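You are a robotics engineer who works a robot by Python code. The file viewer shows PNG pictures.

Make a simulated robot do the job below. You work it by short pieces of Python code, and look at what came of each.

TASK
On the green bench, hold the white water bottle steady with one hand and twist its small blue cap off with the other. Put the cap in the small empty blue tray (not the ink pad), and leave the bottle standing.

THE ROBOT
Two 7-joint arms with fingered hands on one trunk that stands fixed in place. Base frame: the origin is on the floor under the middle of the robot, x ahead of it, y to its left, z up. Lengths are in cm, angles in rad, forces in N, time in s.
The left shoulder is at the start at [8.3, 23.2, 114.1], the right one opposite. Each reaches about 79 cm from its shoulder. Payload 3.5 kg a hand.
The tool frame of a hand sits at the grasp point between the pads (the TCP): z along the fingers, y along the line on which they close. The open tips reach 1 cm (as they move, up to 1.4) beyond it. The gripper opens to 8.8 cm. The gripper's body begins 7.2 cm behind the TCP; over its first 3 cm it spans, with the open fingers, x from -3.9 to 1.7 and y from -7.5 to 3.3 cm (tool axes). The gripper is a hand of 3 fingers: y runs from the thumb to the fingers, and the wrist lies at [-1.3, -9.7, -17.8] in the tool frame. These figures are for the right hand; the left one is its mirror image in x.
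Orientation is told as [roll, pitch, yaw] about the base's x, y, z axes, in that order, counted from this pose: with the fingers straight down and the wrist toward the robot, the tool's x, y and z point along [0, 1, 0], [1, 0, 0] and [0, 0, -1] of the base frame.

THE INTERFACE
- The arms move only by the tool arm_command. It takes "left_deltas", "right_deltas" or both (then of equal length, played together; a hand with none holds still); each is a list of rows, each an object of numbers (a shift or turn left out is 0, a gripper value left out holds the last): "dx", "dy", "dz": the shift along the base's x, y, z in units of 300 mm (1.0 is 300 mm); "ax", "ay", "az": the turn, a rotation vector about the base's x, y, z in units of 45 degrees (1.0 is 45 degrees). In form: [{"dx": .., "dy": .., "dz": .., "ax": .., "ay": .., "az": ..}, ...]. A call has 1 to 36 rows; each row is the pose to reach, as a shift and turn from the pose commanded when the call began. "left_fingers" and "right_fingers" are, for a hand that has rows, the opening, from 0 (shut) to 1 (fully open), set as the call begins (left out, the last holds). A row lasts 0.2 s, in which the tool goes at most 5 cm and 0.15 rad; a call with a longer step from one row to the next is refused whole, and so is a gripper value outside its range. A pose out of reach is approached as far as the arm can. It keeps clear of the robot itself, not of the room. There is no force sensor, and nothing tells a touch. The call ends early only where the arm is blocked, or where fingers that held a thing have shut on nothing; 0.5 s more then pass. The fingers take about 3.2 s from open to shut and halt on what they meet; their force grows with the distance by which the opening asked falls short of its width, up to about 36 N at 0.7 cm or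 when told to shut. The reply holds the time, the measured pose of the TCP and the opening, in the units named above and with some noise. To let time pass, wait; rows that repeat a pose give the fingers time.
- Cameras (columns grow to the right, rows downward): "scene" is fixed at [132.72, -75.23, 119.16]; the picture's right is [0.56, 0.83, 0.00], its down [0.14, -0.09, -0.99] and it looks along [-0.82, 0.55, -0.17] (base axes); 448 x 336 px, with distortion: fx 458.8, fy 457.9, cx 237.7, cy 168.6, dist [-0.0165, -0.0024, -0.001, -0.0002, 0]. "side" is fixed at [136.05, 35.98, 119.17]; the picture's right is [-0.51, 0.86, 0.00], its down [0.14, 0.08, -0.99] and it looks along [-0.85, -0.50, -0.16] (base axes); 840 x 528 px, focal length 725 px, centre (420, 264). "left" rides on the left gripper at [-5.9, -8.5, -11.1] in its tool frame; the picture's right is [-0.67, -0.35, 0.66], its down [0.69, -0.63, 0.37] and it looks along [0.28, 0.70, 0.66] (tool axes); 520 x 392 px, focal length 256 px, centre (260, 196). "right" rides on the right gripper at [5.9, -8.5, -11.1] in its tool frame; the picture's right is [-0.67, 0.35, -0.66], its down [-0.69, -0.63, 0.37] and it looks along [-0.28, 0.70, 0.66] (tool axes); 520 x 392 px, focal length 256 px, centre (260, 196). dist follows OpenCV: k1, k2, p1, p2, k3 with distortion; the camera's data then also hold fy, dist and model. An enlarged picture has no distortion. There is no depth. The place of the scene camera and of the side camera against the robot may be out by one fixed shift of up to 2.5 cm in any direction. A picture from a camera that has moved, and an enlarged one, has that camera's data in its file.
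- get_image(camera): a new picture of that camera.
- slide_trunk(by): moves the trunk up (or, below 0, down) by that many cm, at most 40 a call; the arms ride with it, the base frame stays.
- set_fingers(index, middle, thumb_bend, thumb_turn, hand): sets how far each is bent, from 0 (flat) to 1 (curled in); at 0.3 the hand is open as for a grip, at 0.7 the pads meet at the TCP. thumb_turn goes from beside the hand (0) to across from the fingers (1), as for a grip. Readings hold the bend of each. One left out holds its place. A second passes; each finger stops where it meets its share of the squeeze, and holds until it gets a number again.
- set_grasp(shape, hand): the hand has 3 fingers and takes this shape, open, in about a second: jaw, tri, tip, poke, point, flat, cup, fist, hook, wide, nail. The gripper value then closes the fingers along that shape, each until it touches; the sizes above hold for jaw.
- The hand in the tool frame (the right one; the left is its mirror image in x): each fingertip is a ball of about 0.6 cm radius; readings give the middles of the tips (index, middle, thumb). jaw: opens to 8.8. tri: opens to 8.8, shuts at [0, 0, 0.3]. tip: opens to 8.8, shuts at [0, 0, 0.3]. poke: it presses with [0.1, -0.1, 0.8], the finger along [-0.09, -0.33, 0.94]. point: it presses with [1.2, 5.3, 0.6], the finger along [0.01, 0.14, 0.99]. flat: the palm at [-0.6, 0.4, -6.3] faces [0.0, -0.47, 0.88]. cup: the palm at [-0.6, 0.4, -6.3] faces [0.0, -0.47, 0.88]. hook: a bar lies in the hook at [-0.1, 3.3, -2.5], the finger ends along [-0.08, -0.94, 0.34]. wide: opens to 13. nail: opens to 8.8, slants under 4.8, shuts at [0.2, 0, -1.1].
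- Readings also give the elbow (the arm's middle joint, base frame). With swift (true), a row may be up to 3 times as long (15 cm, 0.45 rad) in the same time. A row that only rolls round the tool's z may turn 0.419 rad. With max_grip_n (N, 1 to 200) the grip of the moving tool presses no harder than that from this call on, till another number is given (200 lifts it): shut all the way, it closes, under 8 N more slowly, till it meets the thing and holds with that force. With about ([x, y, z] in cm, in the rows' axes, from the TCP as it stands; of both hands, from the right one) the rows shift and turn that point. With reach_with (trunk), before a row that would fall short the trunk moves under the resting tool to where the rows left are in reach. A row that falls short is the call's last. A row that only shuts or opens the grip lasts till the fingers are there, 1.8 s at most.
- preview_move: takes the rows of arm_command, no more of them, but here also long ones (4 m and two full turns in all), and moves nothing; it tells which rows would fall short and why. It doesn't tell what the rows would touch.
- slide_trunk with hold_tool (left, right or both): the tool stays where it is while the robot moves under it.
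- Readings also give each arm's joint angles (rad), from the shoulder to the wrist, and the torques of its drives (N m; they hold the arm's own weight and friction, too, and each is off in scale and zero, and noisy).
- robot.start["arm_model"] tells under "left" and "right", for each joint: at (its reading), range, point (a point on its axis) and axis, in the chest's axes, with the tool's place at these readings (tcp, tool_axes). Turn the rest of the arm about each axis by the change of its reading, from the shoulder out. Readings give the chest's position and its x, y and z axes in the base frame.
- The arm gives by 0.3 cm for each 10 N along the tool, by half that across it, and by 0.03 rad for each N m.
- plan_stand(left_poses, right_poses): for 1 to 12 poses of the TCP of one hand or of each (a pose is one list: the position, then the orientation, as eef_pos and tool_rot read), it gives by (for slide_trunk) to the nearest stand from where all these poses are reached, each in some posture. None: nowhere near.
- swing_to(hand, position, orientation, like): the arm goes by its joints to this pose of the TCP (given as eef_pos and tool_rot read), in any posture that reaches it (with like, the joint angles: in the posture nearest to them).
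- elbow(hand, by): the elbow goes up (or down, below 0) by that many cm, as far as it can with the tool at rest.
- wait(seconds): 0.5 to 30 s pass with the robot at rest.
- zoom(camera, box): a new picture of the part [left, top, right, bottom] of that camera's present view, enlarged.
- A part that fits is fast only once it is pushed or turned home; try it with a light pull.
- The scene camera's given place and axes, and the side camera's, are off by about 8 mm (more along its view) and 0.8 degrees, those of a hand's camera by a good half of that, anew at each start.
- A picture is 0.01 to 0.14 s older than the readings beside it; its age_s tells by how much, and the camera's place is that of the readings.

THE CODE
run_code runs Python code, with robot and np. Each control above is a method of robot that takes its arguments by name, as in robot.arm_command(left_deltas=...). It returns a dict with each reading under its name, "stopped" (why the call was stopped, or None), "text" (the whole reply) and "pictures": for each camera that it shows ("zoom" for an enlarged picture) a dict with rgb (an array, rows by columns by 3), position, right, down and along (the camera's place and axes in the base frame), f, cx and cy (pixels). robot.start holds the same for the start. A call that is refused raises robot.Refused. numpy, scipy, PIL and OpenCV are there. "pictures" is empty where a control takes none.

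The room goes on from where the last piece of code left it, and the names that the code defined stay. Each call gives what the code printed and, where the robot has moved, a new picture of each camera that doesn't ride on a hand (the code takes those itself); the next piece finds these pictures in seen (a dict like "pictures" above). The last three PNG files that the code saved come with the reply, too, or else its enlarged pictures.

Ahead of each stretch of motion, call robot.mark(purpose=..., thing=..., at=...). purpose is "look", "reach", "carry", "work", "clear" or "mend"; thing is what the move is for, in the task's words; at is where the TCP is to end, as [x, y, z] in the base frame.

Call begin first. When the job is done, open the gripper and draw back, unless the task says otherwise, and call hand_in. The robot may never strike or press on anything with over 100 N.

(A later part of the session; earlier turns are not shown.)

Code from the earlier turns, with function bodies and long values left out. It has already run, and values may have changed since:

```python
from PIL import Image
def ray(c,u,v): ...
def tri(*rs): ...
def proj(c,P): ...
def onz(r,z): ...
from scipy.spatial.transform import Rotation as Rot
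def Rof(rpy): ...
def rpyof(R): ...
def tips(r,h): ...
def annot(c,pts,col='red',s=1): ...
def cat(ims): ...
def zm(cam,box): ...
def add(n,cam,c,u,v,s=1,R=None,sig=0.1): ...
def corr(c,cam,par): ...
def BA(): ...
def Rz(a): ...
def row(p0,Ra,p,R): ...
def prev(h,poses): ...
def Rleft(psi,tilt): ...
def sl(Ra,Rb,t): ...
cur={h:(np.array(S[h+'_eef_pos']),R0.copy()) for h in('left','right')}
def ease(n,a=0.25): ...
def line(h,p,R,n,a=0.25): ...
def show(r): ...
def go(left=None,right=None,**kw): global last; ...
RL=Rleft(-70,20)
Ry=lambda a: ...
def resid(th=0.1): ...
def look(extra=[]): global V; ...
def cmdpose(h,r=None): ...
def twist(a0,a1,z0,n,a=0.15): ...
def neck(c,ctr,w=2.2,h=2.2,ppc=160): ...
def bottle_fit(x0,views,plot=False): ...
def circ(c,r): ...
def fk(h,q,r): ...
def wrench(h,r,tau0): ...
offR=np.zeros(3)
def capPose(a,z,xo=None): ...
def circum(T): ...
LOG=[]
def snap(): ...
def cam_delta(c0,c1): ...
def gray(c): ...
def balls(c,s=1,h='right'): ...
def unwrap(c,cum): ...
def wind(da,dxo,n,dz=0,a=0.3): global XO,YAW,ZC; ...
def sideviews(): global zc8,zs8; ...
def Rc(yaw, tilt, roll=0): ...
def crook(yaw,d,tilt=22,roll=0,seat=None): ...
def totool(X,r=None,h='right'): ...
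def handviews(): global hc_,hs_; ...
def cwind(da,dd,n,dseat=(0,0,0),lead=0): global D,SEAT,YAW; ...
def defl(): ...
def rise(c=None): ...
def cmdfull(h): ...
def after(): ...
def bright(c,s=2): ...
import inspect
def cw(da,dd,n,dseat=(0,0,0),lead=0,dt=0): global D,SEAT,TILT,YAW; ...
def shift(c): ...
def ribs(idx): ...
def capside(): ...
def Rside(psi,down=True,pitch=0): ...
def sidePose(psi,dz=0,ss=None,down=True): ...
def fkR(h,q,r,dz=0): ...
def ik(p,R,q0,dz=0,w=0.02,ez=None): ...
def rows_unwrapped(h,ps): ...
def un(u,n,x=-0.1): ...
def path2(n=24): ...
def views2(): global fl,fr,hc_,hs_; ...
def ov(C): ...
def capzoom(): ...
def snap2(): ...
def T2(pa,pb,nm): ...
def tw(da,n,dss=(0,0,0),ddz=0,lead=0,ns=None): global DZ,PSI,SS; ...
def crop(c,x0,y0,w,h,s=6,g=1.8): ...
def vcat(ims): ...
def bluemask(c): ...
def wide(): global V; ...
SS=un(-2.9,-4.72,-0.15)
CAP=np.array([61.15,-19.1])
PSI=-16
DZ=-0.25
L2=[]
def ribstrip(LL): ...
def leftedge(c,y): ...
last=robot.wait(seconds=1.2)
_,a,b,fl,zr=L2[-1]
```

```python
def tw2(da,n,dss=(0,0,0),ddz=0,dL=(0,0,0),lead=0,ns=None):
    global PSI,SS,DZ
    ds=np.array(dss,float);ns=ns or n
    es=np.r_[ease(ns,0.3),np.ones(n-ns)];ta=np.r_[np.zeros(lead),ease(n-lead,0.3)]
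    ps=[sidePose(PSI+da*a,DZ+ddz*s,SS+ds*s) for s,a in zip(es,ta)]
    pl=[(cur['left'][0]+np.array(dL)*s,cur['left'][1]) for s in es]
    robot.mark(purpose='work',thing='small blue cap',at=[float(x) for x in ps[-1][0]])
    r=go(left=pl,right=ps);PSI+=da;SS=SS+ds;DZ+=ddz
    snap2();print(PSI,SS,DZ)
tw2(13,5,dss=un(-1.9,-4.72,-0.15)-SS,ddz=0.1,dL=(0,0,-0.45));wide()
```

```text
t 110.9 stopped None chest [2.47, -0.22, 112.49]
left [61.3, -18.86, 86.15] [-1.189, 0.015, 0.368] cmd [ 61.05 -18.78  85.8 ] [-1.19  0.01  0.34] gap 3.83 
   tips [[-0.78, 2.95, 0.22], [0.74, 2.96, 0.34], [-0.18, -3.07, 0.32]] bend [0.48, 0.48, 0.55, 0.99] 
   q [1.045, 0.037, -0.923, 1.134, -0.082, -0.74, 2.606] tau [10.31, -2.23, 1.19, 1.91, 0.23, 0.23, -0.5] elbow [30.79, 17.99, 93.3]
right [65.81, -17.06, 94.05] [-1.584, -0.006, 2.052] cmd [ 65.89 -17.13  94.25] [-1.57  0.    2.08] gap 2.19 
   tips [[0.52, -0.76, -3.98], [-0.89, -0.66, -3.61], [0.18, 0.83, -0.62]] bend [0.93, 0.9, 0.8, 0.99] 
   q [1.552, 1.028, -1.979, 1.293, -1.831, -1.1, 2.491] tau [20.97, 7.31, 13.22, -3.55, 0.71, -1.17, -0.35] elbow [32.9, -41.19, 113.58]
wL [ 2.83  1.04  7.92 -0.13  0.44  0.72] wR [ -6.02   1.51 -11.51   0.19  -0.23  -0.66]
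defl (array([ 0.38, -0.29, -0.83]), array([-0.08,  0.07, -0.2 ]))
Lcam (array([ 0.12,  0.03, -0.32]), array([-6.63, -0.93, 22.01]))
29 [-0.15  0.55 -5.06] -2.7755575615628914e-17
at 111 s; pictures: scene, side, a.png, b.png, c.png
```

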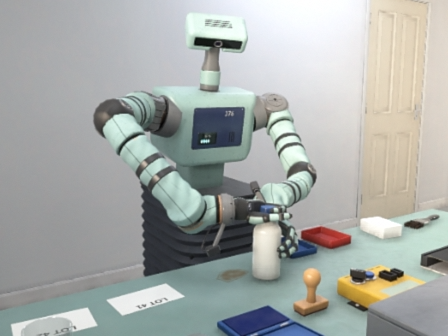

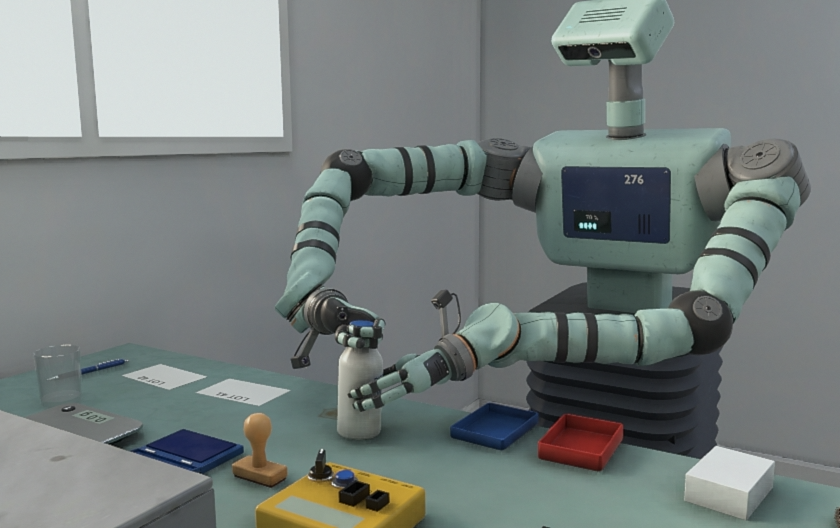

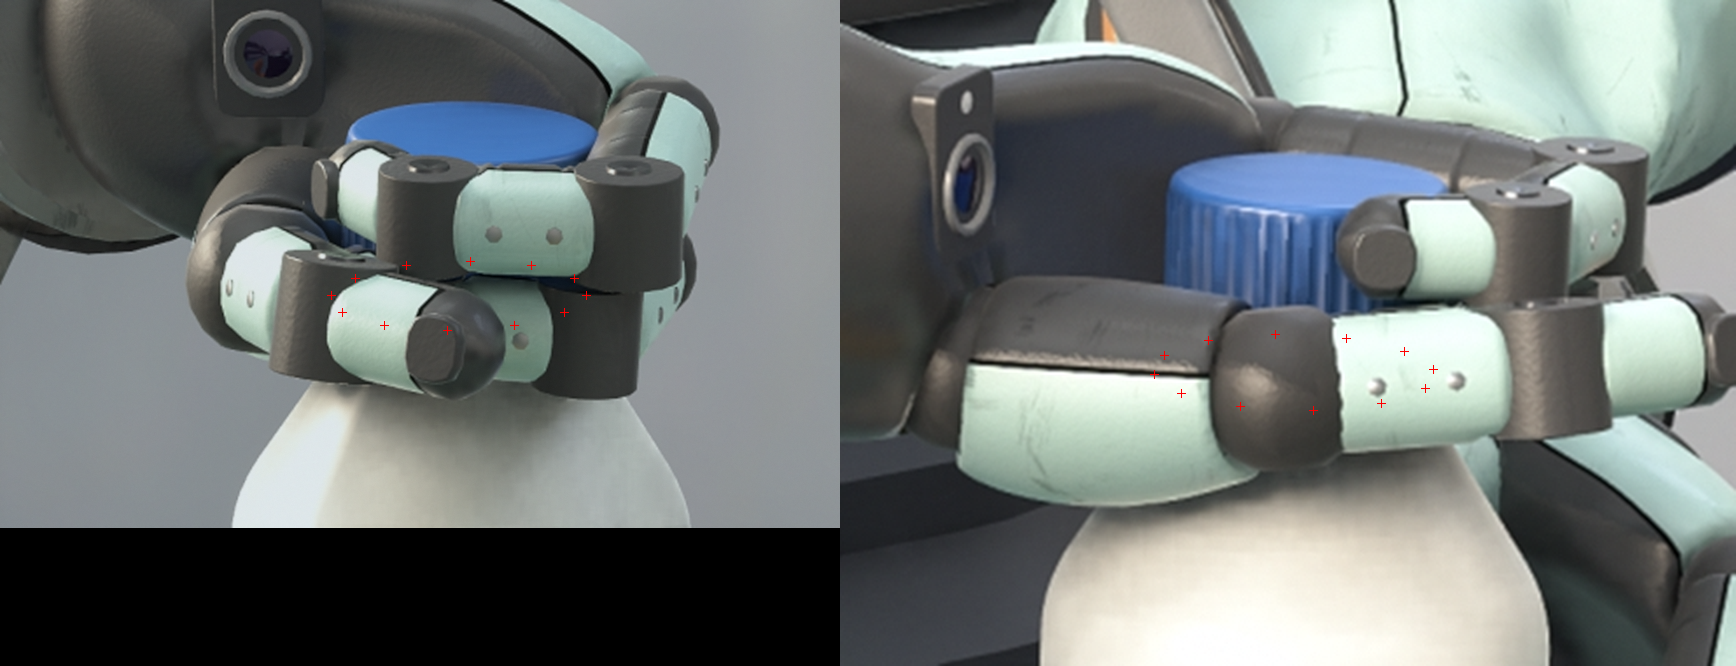

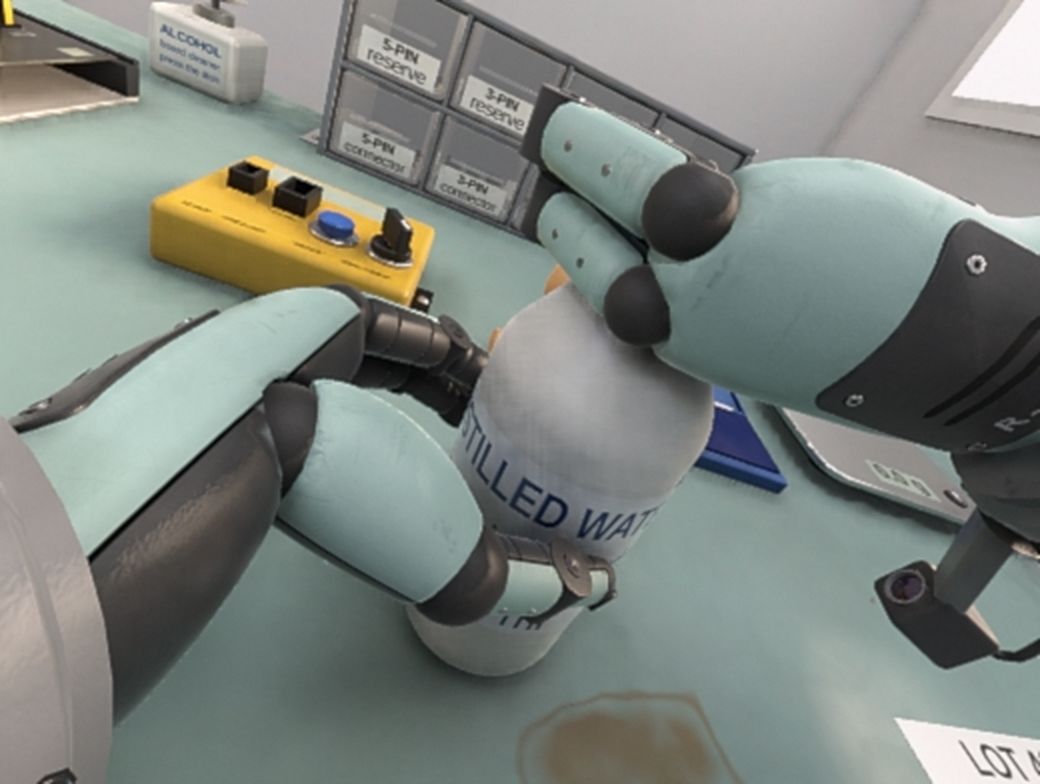

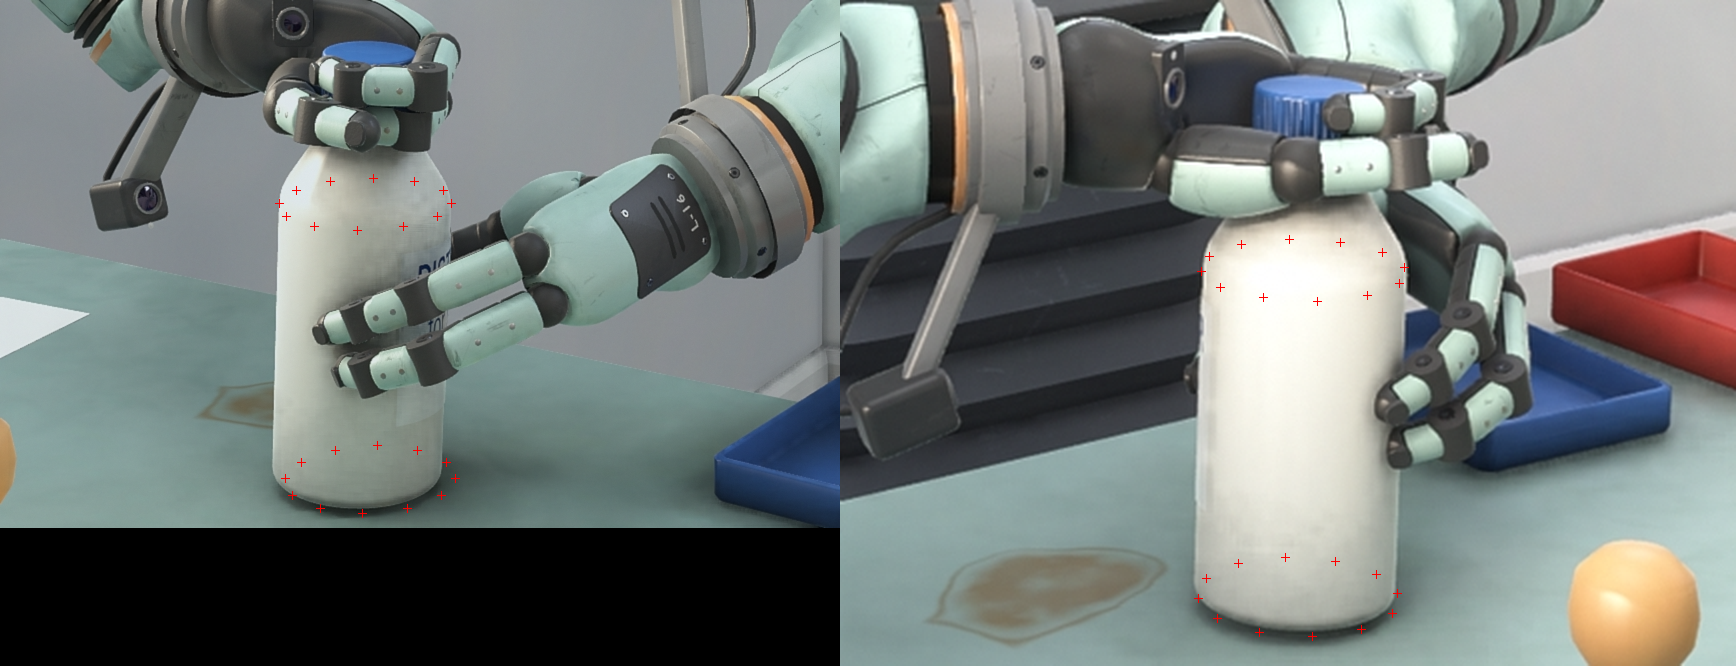

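```python
def ribstrip(LL):
    ims=[]
    for L in LL:
        c=L[2];m=bluemask(c);xs=np.arange(200,260);yt=min(np.argmax(m[60:120,x]&(c['rgb'][60:120,x,2]>110))+60 for x in xs)
        x=leftedge(c,yt+50);print(x,yt);ims.append(crop(c,x-5,yt+35,100,35,s=12,g=1.3))
    return vcat(ims)
ribstrip(L2[-2:]).save('a.png')
cat([crop(L[3],215,195,130,110,s=4,g=1.3) for L in L2[-3:]]).save('b.png')
```

```text
171 71
162 76
at 111 s; pictures: a.png, b.png
```

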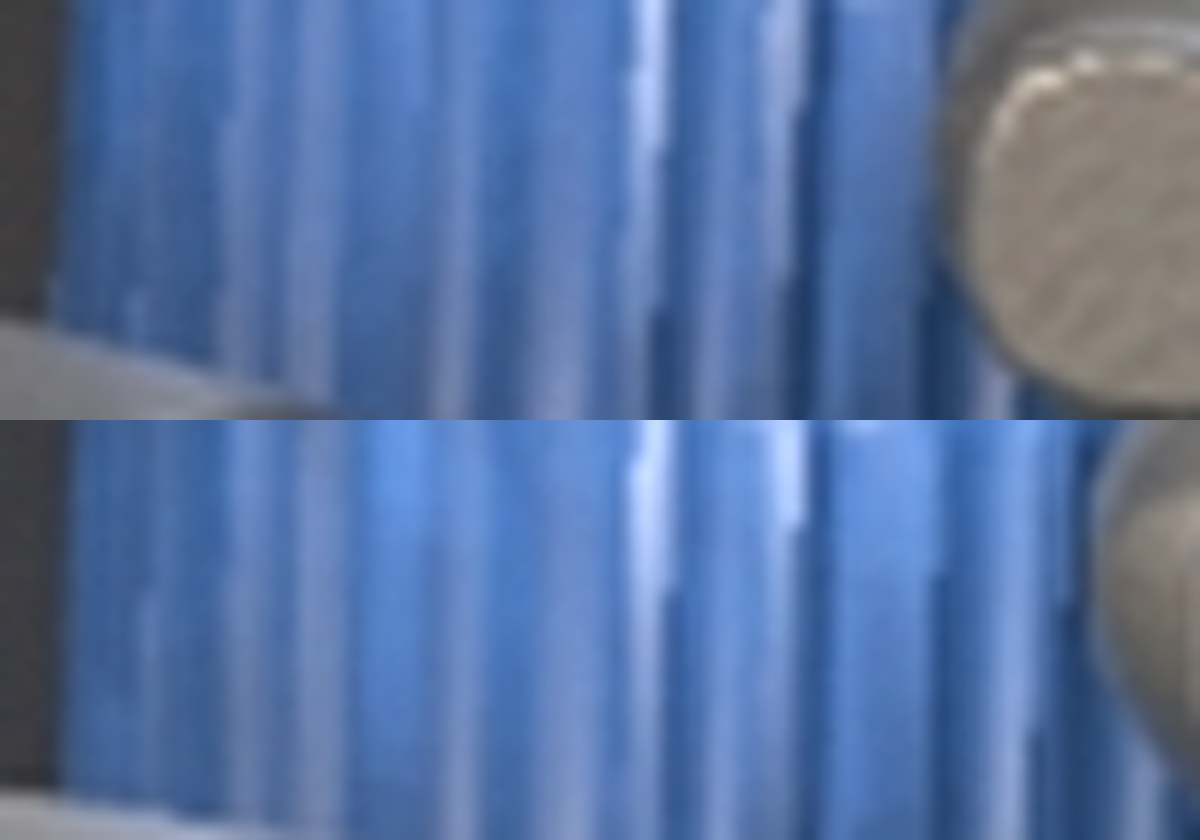

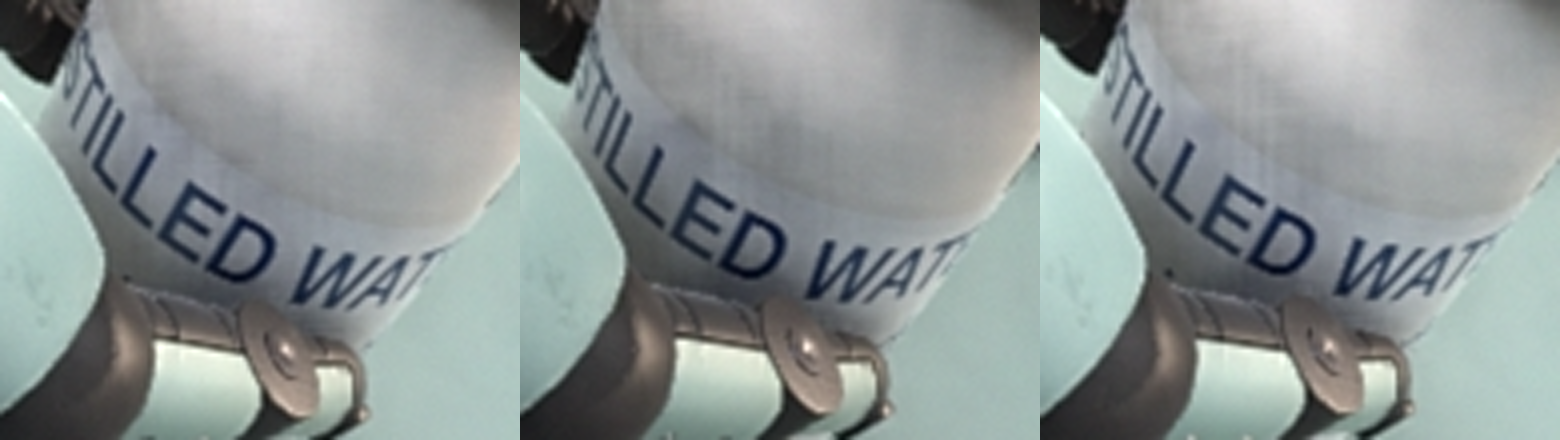

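```python
tw2(13.5,4);wide()
ribstrip(L2[-2:]).save('b.png')
```

```text
t 112.1 stopped None chest [2.49, -0.21, 112.49]
left [61.32, -18.82, 86.14] [-1.189, 0.014, 0.374] cmd [ 61.05 -18.78  85.8 ] [-1.19  0.01  0.34] gap 3.84 
   tips [[-0.78, 2.95, 0.22], [0.65, 2.99, 0.35], [-0.17, -3.21, 0.36]] bend [0.48, 0.48, 0.55, 0.99] 
   q [1.044, 0.033, -0.92, 1.134, -0.089, -0.747, 2.609] tau [9.68, -2.52, 1.64, 2.36, 0.12, 0.22, -0.45] elbow [30.32, 17.79, 93.68]
right [65.21, -16.03, 93.92] [-1.579, -0.003, 2.281] cmd [ 65.3  -16.09  94.25] [-1.57  0.    2.31] gap 2.26 
   tips [[0.5, -0.77, -3.97], [-0.89, -0.66, -3.61], [0.24, 0.82, -0.59]] bend [0.94, 0.91, 0.8, 0.99] 
   q [1.538, 0.925, -1.99, 1.044, -1.951, -1.405, 2.826] tau [22.22, 8.16, 11.21, -3.48, 1.04, -1.0, -0.3] elbow [34.5, -38.85, 111.45]
wL [ 5.69 -1.16  6.96  0.    0.65  0.56] wR [ -2.12   4.15 -13.72   0.5   -0.33  -0.68]
defl (array([ 0.26, -0.14, -1.05]), array([-0.09,  0.06, -0.33]))
Lcam (array([-0.14,  0.19, -0.23]), array([-8.75, -2.28, 22.05]))
42.5 [-0.15  0.55 -5.06] -2.7755575615628914e-17
162 76
164 77
at 112 s; pictures: scene, side, a.png, c.png, b.png
```

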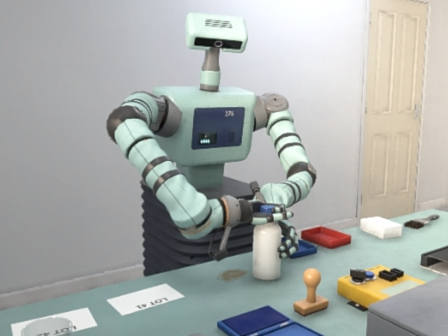

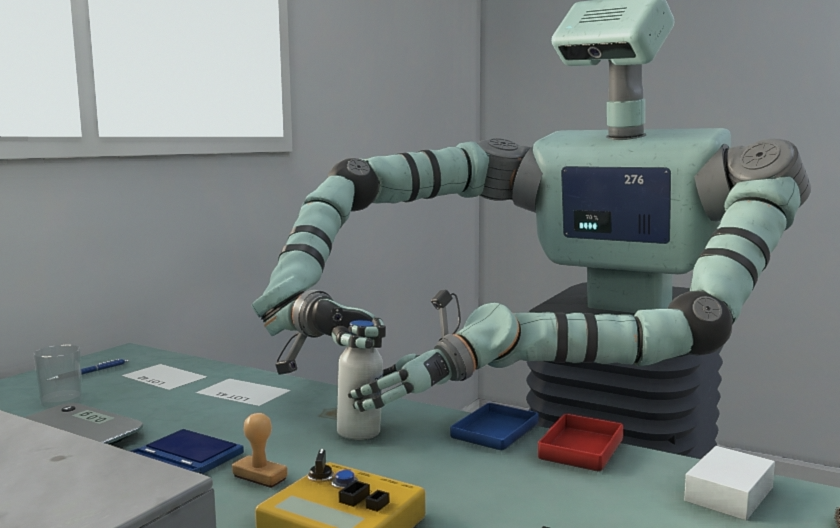

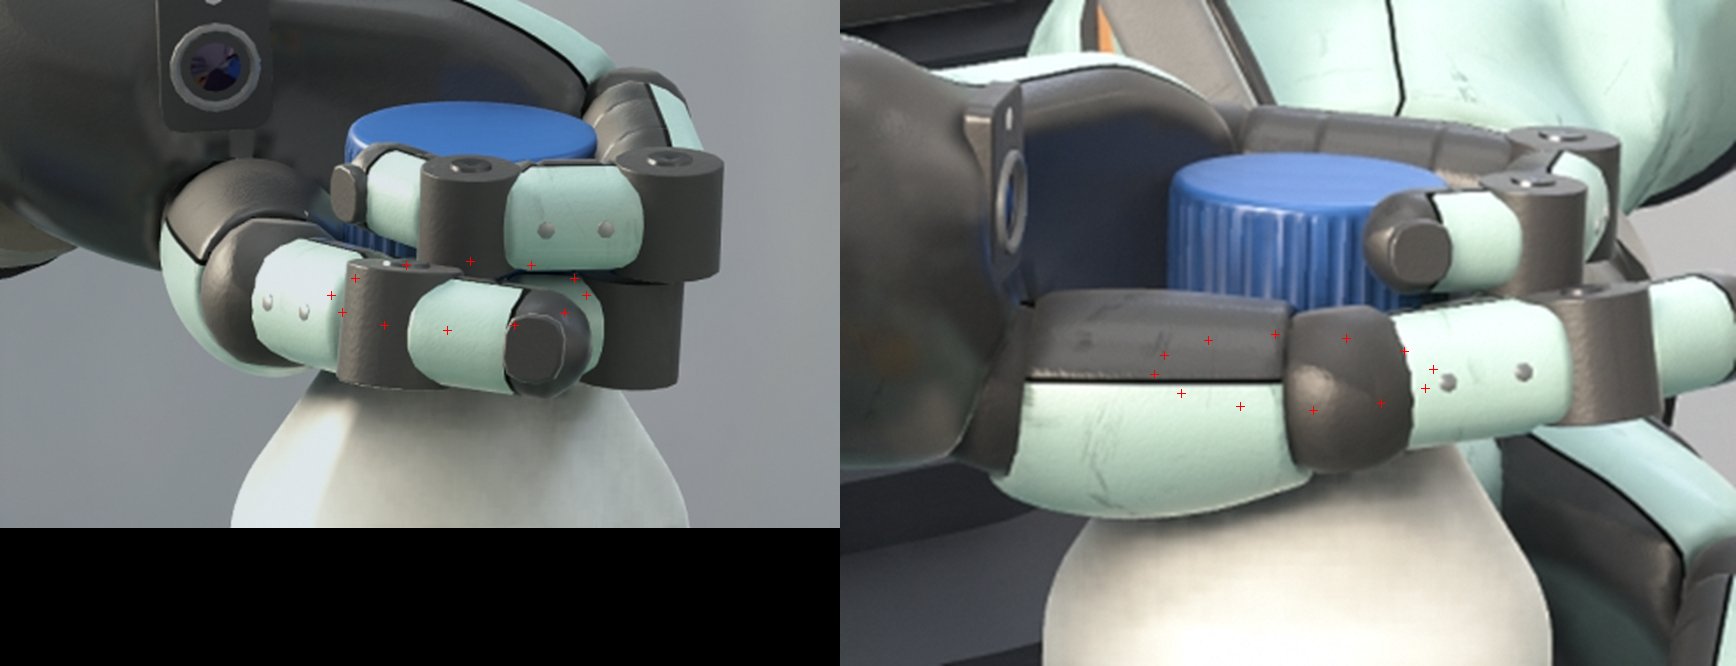

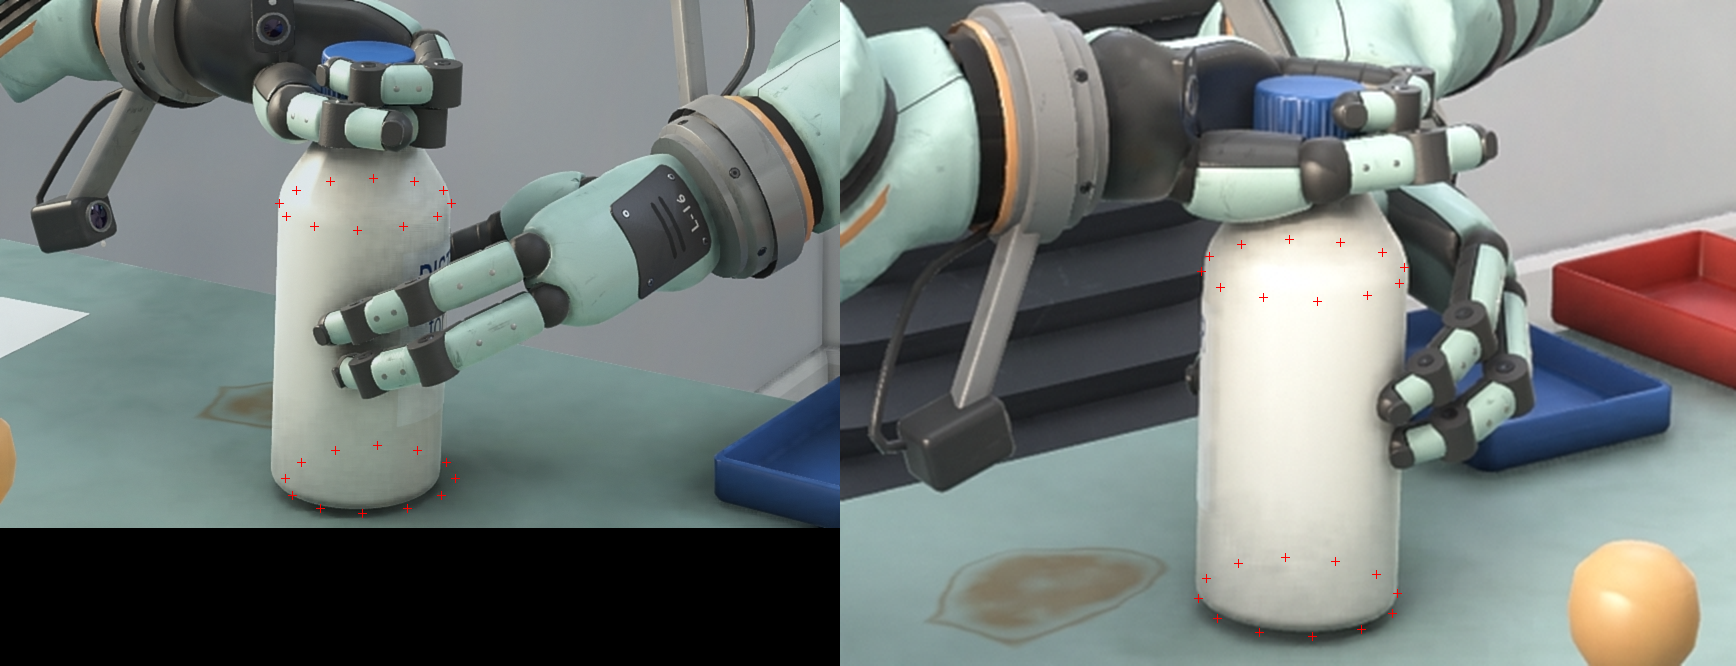

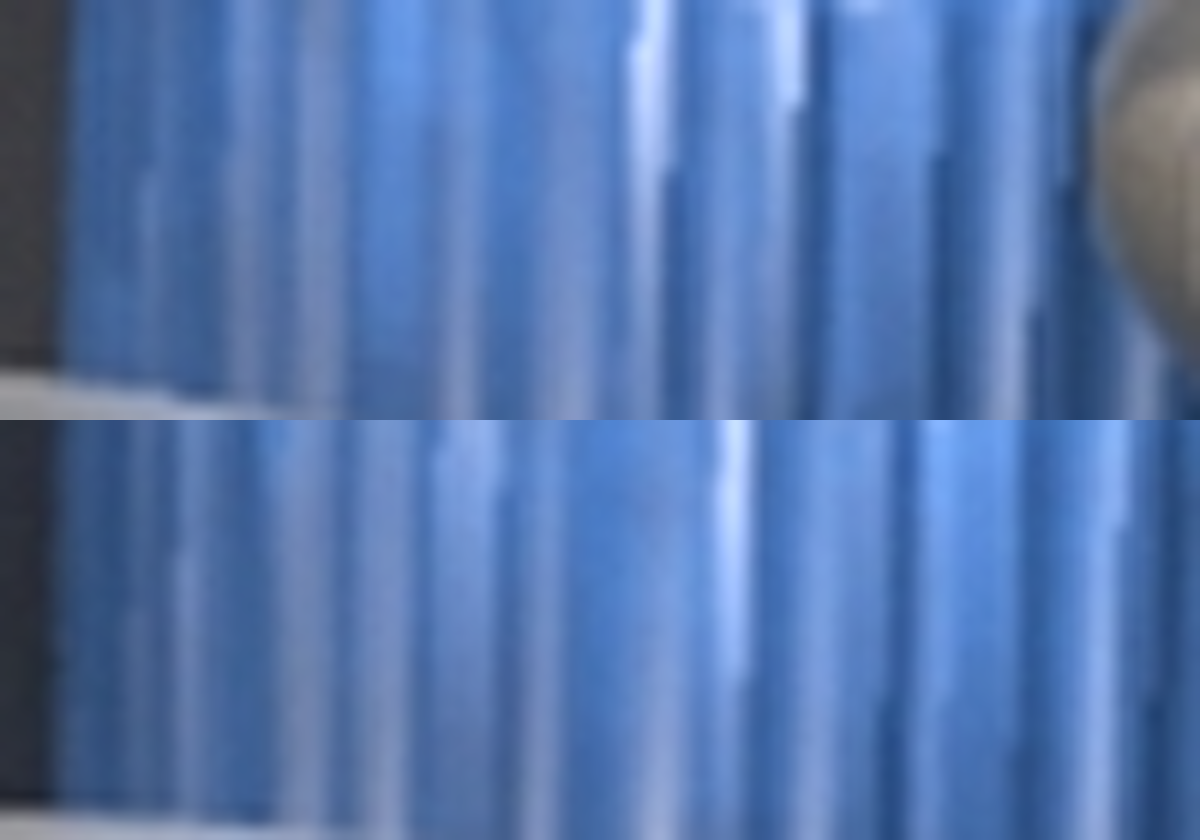

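```python
cat([crop(L[3],215,195,130,110,s=4,g=1.3) for L in L2[-3:]]).save('b.png')
```

```text
at 112 s; pictures: b.png
```

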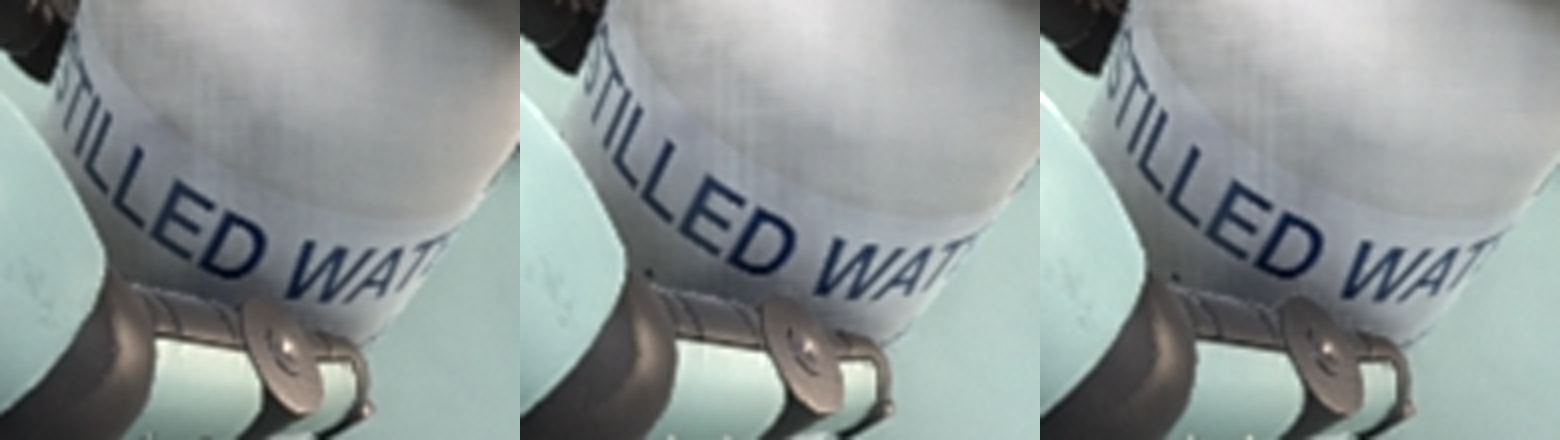

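```python
Rz=lambda d:Rot.from_euler('z',d,degrees=True).as_matrix()
def twLR(da,dl,n,ddz=0,dL=(0,0,0),dss=(0,0,0),run=True):
    global PSI,SS,DZ
    e=ease(n,0.3);ds=np.array(dss,float)
    ps=[sidePose(PSI+da*a,DZ+ddz*a,SS+ds*a) for a in e]
    c=np.r_[CAP,0];p0,R0_=cur['left']
    pl=[(c+Rz(dl*a)@(p0-c)+np.array(dL)*a,Rz(dl*a)@R0_) for a in e]
    t=robot.preview_move(left_deltas=rows_unwrapped('left',pl),right_deltas=rows_unwrapped('right',ps));print(t['text'][:250])
    if not run or 'every row' not in t['text']: return False
    robot.mark(purpose='work',thing='small blue cap',at=[float(x) for x in ps[-1][0]])
    r=go(left=pl,right=ps);PSI+=da;SS=SS+ds;DZ+=ddz
    snap2();print(PSI,SS,DZ);return True
ok=twLR(5,-25,8,ddz=-0.3)
if ok: wide();ribstrip(L2[-2:]).save('b.png')
```

```text
every row is in reach
left fingertips at the last pose, as now bent (base frame): [[64.2, -19.6, 86.4], [64.2, -19.1, 85.0], [58.0, -18.8, 85.9]]
right fingertips at the last pose, as now bent (base frame): [[62.8, -19.1, 93.4], [63.0, -18.8, 94.8], 
t 115.2 stopped None chest [2.33, -0.13, 112.47]
left [61.34, -18.88, 86.2] [-1.189, 0.012, -0.079] cmd [ 61.19 -18.76  85.8 ] [-1.19  0.01 -0.09] gap 3.86 
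   tips [[-0.56, 2.98, 0.3], [0.82, 2.98, 0.34], [-0.11, -3.1, 0.27]] bend [0.48, 0.48, 0.55, 0.99] 
   q [1.351, 0.213, -1.354, 0.922, 0.283, -0.035, 2.365] tau [13.29, 0.63, 2.63, 0.19, -0.27, -0.16, -0.06] elbow [35.7, 20.02, 101.1]
right [64.86, -15.71, 93.91] [-1.569, -0.013, 2.387] cmd [ 65.02 -15.74  93.95] [-1.57  0.    2.4 ] gap 2.19 
   tips [[0.47, -0.57, -4.04], [-0.9, -0.44, -3.43], [0.35, 0.95, -0.5]] bend [0.93, 0.89, 0.81, 0.99] 
   q [1.534, 0.845, -2.025, 0.88, -1.916, -1.607, 2.995] tau [15.74, 6.8, 4.14, -2.6, -0.36, -0.16, -0.55] elbow [35.22, -36.74, 110.48]
wL [-14.92   1.7    6.99  -0.25  -1.13   3.37] wR [ 1.13  5.01 -0.03  0.22  0.45  0.41]
defl (array([ 0.25,  0.36, -0.43]), array([-0.16,  0.03, -0.04]))
Lcam (array([ 4.42, -1.02, -2.15]), array([ 42.22, -65.1 , -32.21]))
47.5 [-0.15  0.55 -5.06] -0.30000000000000004
164 77
165 74
at 115 s; pictures: scene, side, a.png, c.png, b.png
```

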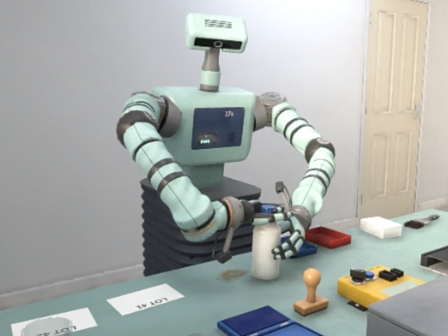

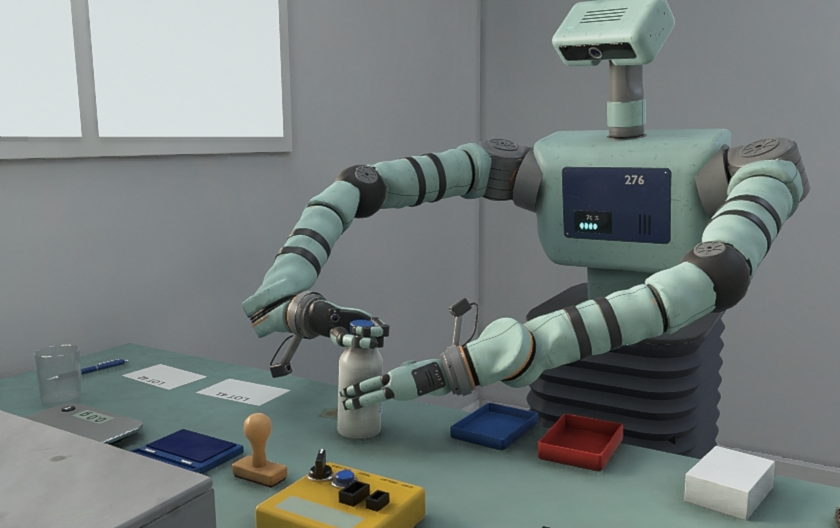

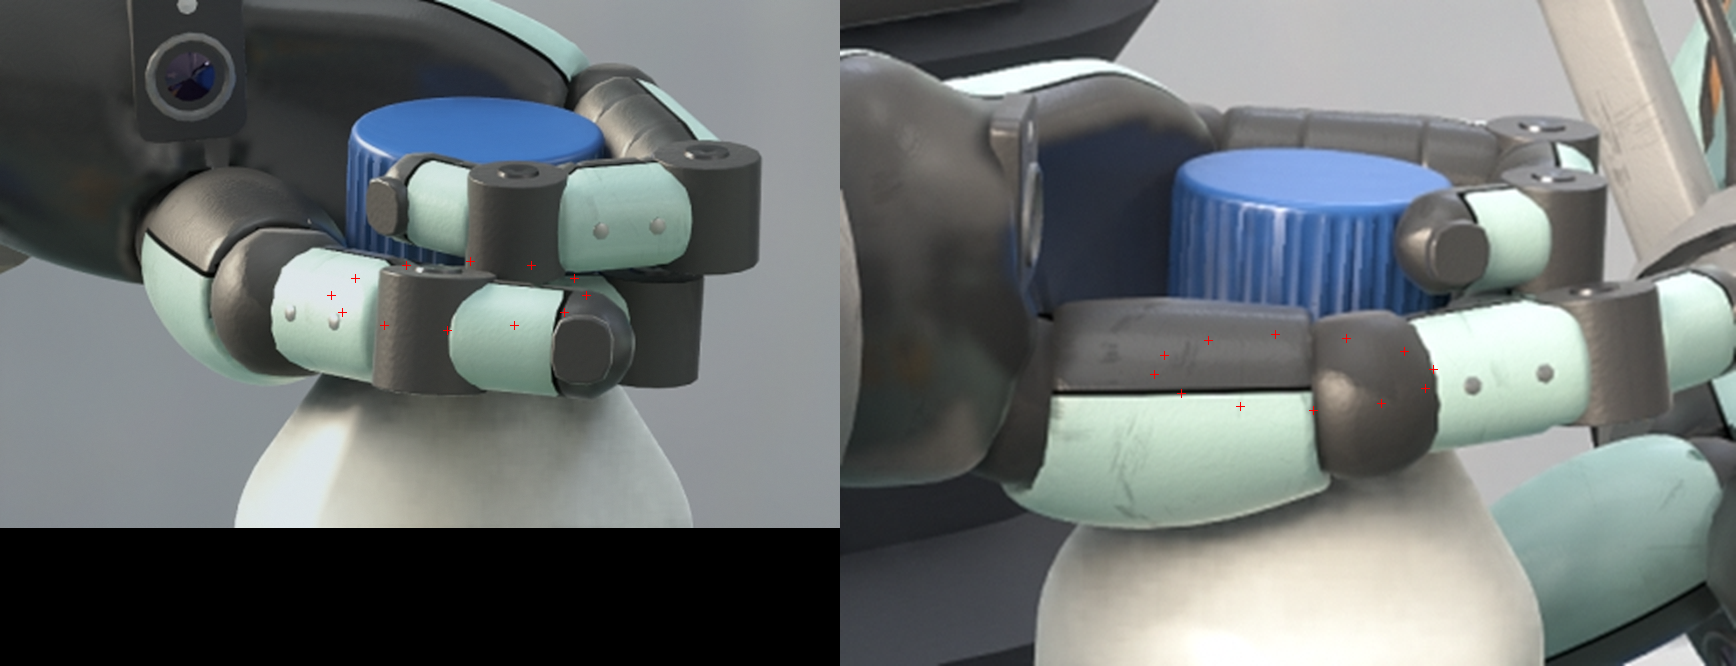

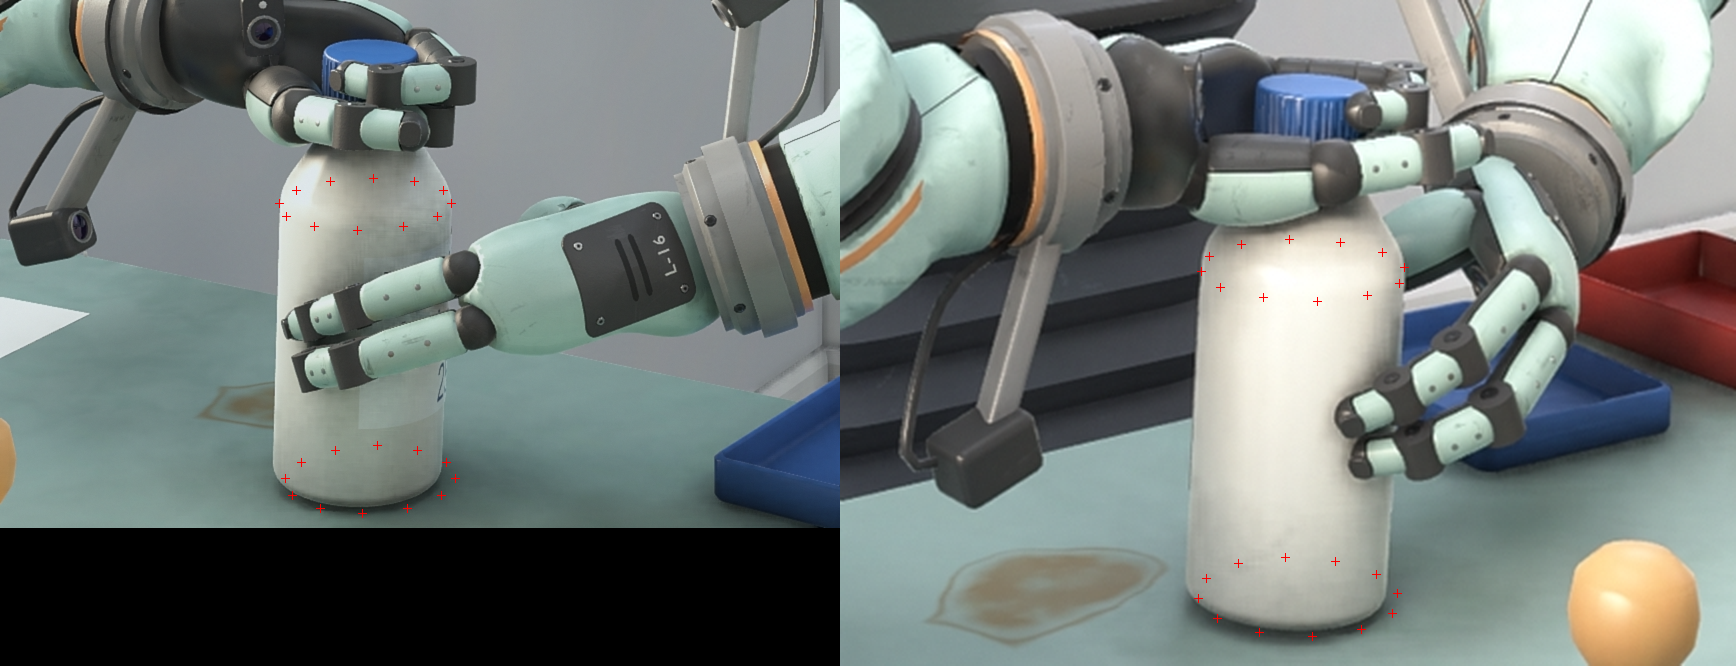

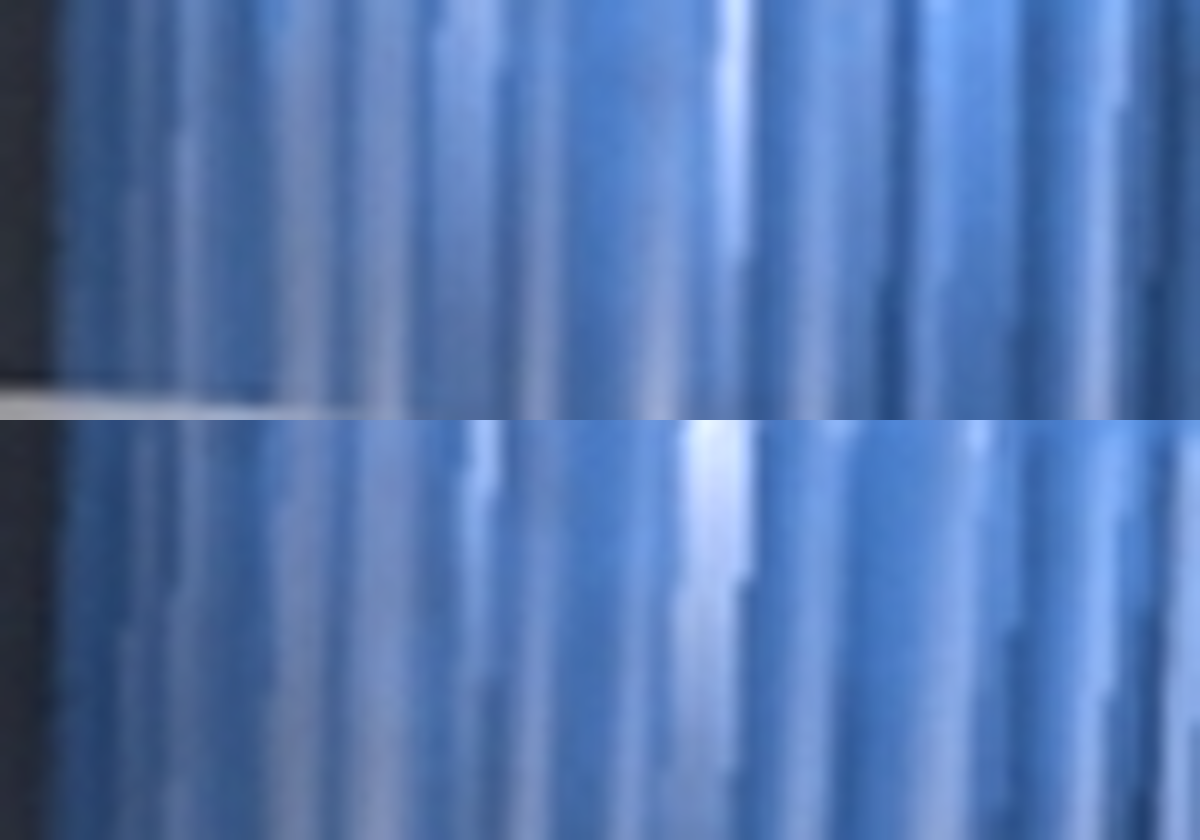

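```python
q0=np.array(last['right_joint angles']);rr=last
A=(cur['right'][0]+[0,0,5],cur['right'][1])
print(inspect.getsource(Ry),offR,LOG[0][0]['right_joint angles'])
for yaw in (137,90,45,0):
    q,e,PP=ik(*A,q0);B=(np.r_[CAP,99],Ry(yaw));print('yaw',yaw,np.degrees(Rot.from_matrix(B[1]@A[1].T).magnitude()))
    for t_ in np.linspace(0,1,13)[1:]:
        q,e,PP=ik(A[0]+(B[0]-A[0])*t_,sl(A[1],B[1],t_),q)
        if round(t_*12)%3==0: print('  ',round(t_,2),q,round(e,2),PP[3],PP[5])
```

```text
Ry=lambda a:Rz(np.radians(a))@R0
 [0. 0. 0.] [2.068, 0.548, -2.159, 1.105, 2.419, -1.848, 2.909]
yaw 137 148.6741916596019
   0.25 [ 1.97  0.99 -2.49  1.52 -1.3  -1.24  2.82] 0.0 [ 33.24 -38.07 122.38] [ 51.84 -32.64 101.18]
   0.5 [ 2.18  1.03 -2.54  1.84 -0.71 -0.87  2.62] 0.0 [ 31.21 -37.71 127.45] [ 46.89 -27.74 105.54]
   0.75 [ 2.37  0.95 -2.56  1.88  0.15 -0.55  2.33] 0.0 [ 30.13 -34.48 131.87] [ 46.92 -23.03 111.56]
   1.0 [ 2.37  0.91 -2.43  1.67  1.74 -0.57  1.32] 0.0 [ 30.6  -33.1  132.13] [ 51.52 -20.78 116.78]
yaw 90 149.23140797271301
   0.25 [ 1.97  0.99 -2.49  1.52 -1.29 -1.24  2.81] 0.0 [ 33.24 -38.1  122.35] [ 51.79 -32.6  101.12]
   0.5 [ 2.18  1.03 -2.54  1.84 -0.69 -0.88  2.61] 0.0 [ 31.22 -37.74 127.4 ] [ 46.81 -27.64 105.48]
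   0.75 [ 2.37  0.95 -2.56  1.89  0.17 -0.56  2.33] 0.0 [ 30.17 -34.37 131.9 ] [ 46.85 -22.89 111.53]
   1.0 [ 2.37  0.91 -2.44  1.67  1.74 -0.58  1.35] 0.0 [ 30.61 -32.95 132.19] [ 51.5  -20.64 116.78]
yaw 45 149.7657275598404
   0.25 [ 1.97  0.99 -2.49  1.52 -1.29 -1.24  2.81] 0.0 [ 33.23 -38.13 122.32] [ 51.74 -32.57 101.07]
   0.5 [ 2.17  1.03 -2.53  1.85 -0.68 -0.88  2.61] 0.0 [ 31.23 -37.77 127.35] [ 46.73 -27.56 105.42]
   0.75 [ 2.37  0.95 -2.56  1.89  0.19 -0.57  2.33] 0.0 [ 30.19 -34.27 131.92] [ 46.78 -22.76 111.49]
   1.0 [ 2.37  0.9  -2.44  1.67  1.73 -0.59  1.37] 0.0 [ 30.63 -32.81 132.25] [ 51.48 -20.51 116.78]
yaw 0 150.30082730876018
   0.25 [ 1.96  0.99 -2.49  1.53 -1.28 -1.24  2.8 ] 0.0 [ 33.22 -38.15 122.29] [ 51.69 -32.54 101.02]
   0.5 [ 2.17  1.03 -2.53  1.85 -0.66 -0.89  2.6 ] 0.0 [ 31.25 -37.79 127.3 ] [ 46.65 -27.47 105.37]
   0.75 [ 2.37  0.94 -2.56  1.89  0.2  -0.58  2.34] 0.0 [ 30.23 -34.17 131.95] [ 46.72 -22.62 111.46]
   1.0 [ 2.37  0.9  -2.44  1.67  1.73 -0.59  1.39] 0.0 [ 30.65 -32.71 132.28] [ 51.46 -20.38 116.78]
at 115 s; pictures: none, as the robot has not moved
```

```python
Rzd=lambda d:Rot.from_euler('z',d,degrees=True).as_matrix()
Rz=lambda a:Rot.from_euler('z',a).as_matrix()
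del twLR
print(rpyof(Ry(-88)),rpyof(Rc(-76,32)),np.abs(Rleft(-70,20)-RL).max())
for yaw in (137,90,45,0):
    q,e,PP=ik(*A,q0);B=(np.r_[CAP,99],Ry(yaw));print('yaw',yaw,np.degrees(Rot.from_matrix(B[1]@A[1].T).magnitude()))
    for t_ in np.linspace(0,1,13)[1:]:
        q,e,PP=ik(A[0]+(B[0]-A[0])*t_,sl(A[1],B[1],t_),q)
        if round(t_*12)%3==0: print('  ',round(t_,2),q,round(e,2),PP[3],PP[5])
```

```text
[ 0.    0.   -1.54] [ 0.    0.56 -1.33] 0.0
yaw 137 90.00109082385995
   0.25 [ 2.01  0.9  -2.56  1.25 -1.83 -1.37  2.99] 2.05 [ 34.31 -35.6  123.11] [ 57.26 -34.15 105.9 ]
   0.5 [ 2.13  0.97 -2.56  1.46 -2.08 -1.    2.99] 6.28 [ 32.49 -36.52 126.36] [ 54.34 -32.   108.28]
   0.75 [ 2.2   1.   -2.56  1.63 -2.21 -0.69  2.99] 11.25 [ 31.53 -36.71 127.96] [ 51.64 -29.59 108.71]
   1.0 [ 2.26  0.98 -2.56  1.79 -2.22 -0.37  2.99] 16.26 [ 31.17 -35.88 129.33] [ 48.69 -26.21 108.72]
yaw 90 99.33489951466915
   0.25 [ 2.02  0.93 -2.56  1.34 -1.69 -1.28  2.99] 1.22 [ 33.82 -36.37 123.43] [ 55.57 -33.95 104.83]
   0.5 [ 2.17  1.02 -2.56  1.62 -1.78 -0.79  2.99] 3.93 [ 31.4  -37.55 127.3 ] [ 51.53 -31.01 107.88]
   0.75 [ 2.29  1.03 -2.56  1.79 -1.68 -0.37  2.99] 6.94 [ 30.08 -37.   129.96] [ 48.77 -27.36 110.39]
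   1.0 [ 1.95  0.9  -2.02  0.97 -0.68  1.4   1.25] 0.0 [ 34.91 -34.78 122.44] [ 62.43 -28.79 116.78]
yaw 45 121.45372063973578
   0.25 [ 1.99  0.97 -2.5   1.4  -1.58 -1.22  2.99] 0.15 [ 33.4  -37.55 122.79] [ 54.35 -33.81 103.49]
   0.5 [ 2.11  1.12 -2.41  1.68 -1.58 -0.61  2.99] 0.88 [ 30.39 -39.99 126.08] [ 50.36 -30.52 107.73]
   0.75 [ 1.78  1.26 -1.71  1.65 -1.13  0.38  2.29] 0.0 [ 29.05 -44.15 120.82] [ 52.03 -28.71 113.16]
   1.0 [ 1.98  1.13 -1.91  1.48 -1.15  0.74  2.66] 0.0 [ 30.98 -40.37 124.28] [ 55.2  -26.85 116.78]
yaw 0 150.30082730876018
   0.25 [ 1.96  0.99 -2.49  1.53 -1.28 -1.24  2.8 ] 0.0 [ 33.22 -38.15 122.29] [ 51.69 -32.54 101.02]
   0.5 [ 2.17  1.03 -2.53  1.85 -0.66 -0.89  2.6 ] 0.0 [ 31.25 -37.79 127.3 ] [ 46.65 -27.47 105.37]
   0.75 [ 2.37  0.94 -2.56  1.89  0.2  -0.58  2.34] 0.0 [ 30.23 -34.17 131.95] [ 46.72 -22.62 111.46]
   1.0 [ 2.37  0.9  -2.44  1.67  1.73 -0.59  1.39] 0.0 [ 30.65 -32.71 132.28] [ 51.46 -20.38 116.78]
at 115 s; pictures: none, as the robot has not moved
```

```python
robot.mark(purpose='clear',thing='small blue cap',at=[float(x) for x in cur['right'][0]+[0,0,4]])
last=robot.set_grasp(shape='jaw',hand='right');show(last)
snap2();wide()
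from scipy.spatial.transform import RotationSpline
print(cmdpose('right'),cur['right'][0],cmdpose('left'),cur['left'][0])
```

```text
t 116.1 stopped None chest [2.38, -0.16, 112.46]
left [61.33, -18.84, 86.18] [-1.189, 0.018, -0.089] cmd [ 61.19 -18.76  85.8 ] [-1.19  0.01 -0.09] gap 3.87 
   tips [[-0.56, 2.98, 0.3], [0.87, 3.1, 0.27], [-0.11, -3.1, 0.27]] bend [0.48, 0.48, 0.55, 0.99] 
   q [1.361, 0.218, -1.374, 0.918, 0.29, -0.019, 2.372] tau [12.97, 0.32, 2.47, 1.21, -0.28, -0.06, -0.09] elbow [35.76, 20.32, 101.45]
right [64.9, -15.68, 93.83] [-1.571, -0.003, 2.398] cmd [ 65.02 -15.74  93.95] [-1.57  0.    2.4 ] gap 8.15 
   tips [[0.7, 4.63, 0.39], [-0.91, 4.71, 0.32], [-0.07, -4.72, 0.2]] bend [0.33, 0.33, 0.34, 0.97] 
   q [1.536, 0.846, -2.026, 0.878, -1.923, -1.614, 2.993] tau [16.73, 5.02, 5.86, -3.11, 0.37, 0.06, -0.18] elbow [35.22, -36.74, 110.48]
wL [-9.11 -1.29  4.75 -0.51 -1.06  2.77] wR [-7.97  3.84  0.48 -0.61  0.08 -1.15]
defl (array([ 0.07,  0.07, -0.06]), array([-0.12,  0.06, -0.12]))
Lcam (array([ 5.11,  0.51, -3.21]), array([  10.83, -139.29,  -48.79]))
[ 64.93 -15.76  93.93] [ 65.02 -15.74  93.95] [ 61.23 -18.82  85.84] [ 61.19 -18.76  85.8 ]
at 116 s; pictures: scene, side, a.png, b.png, c.png
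```

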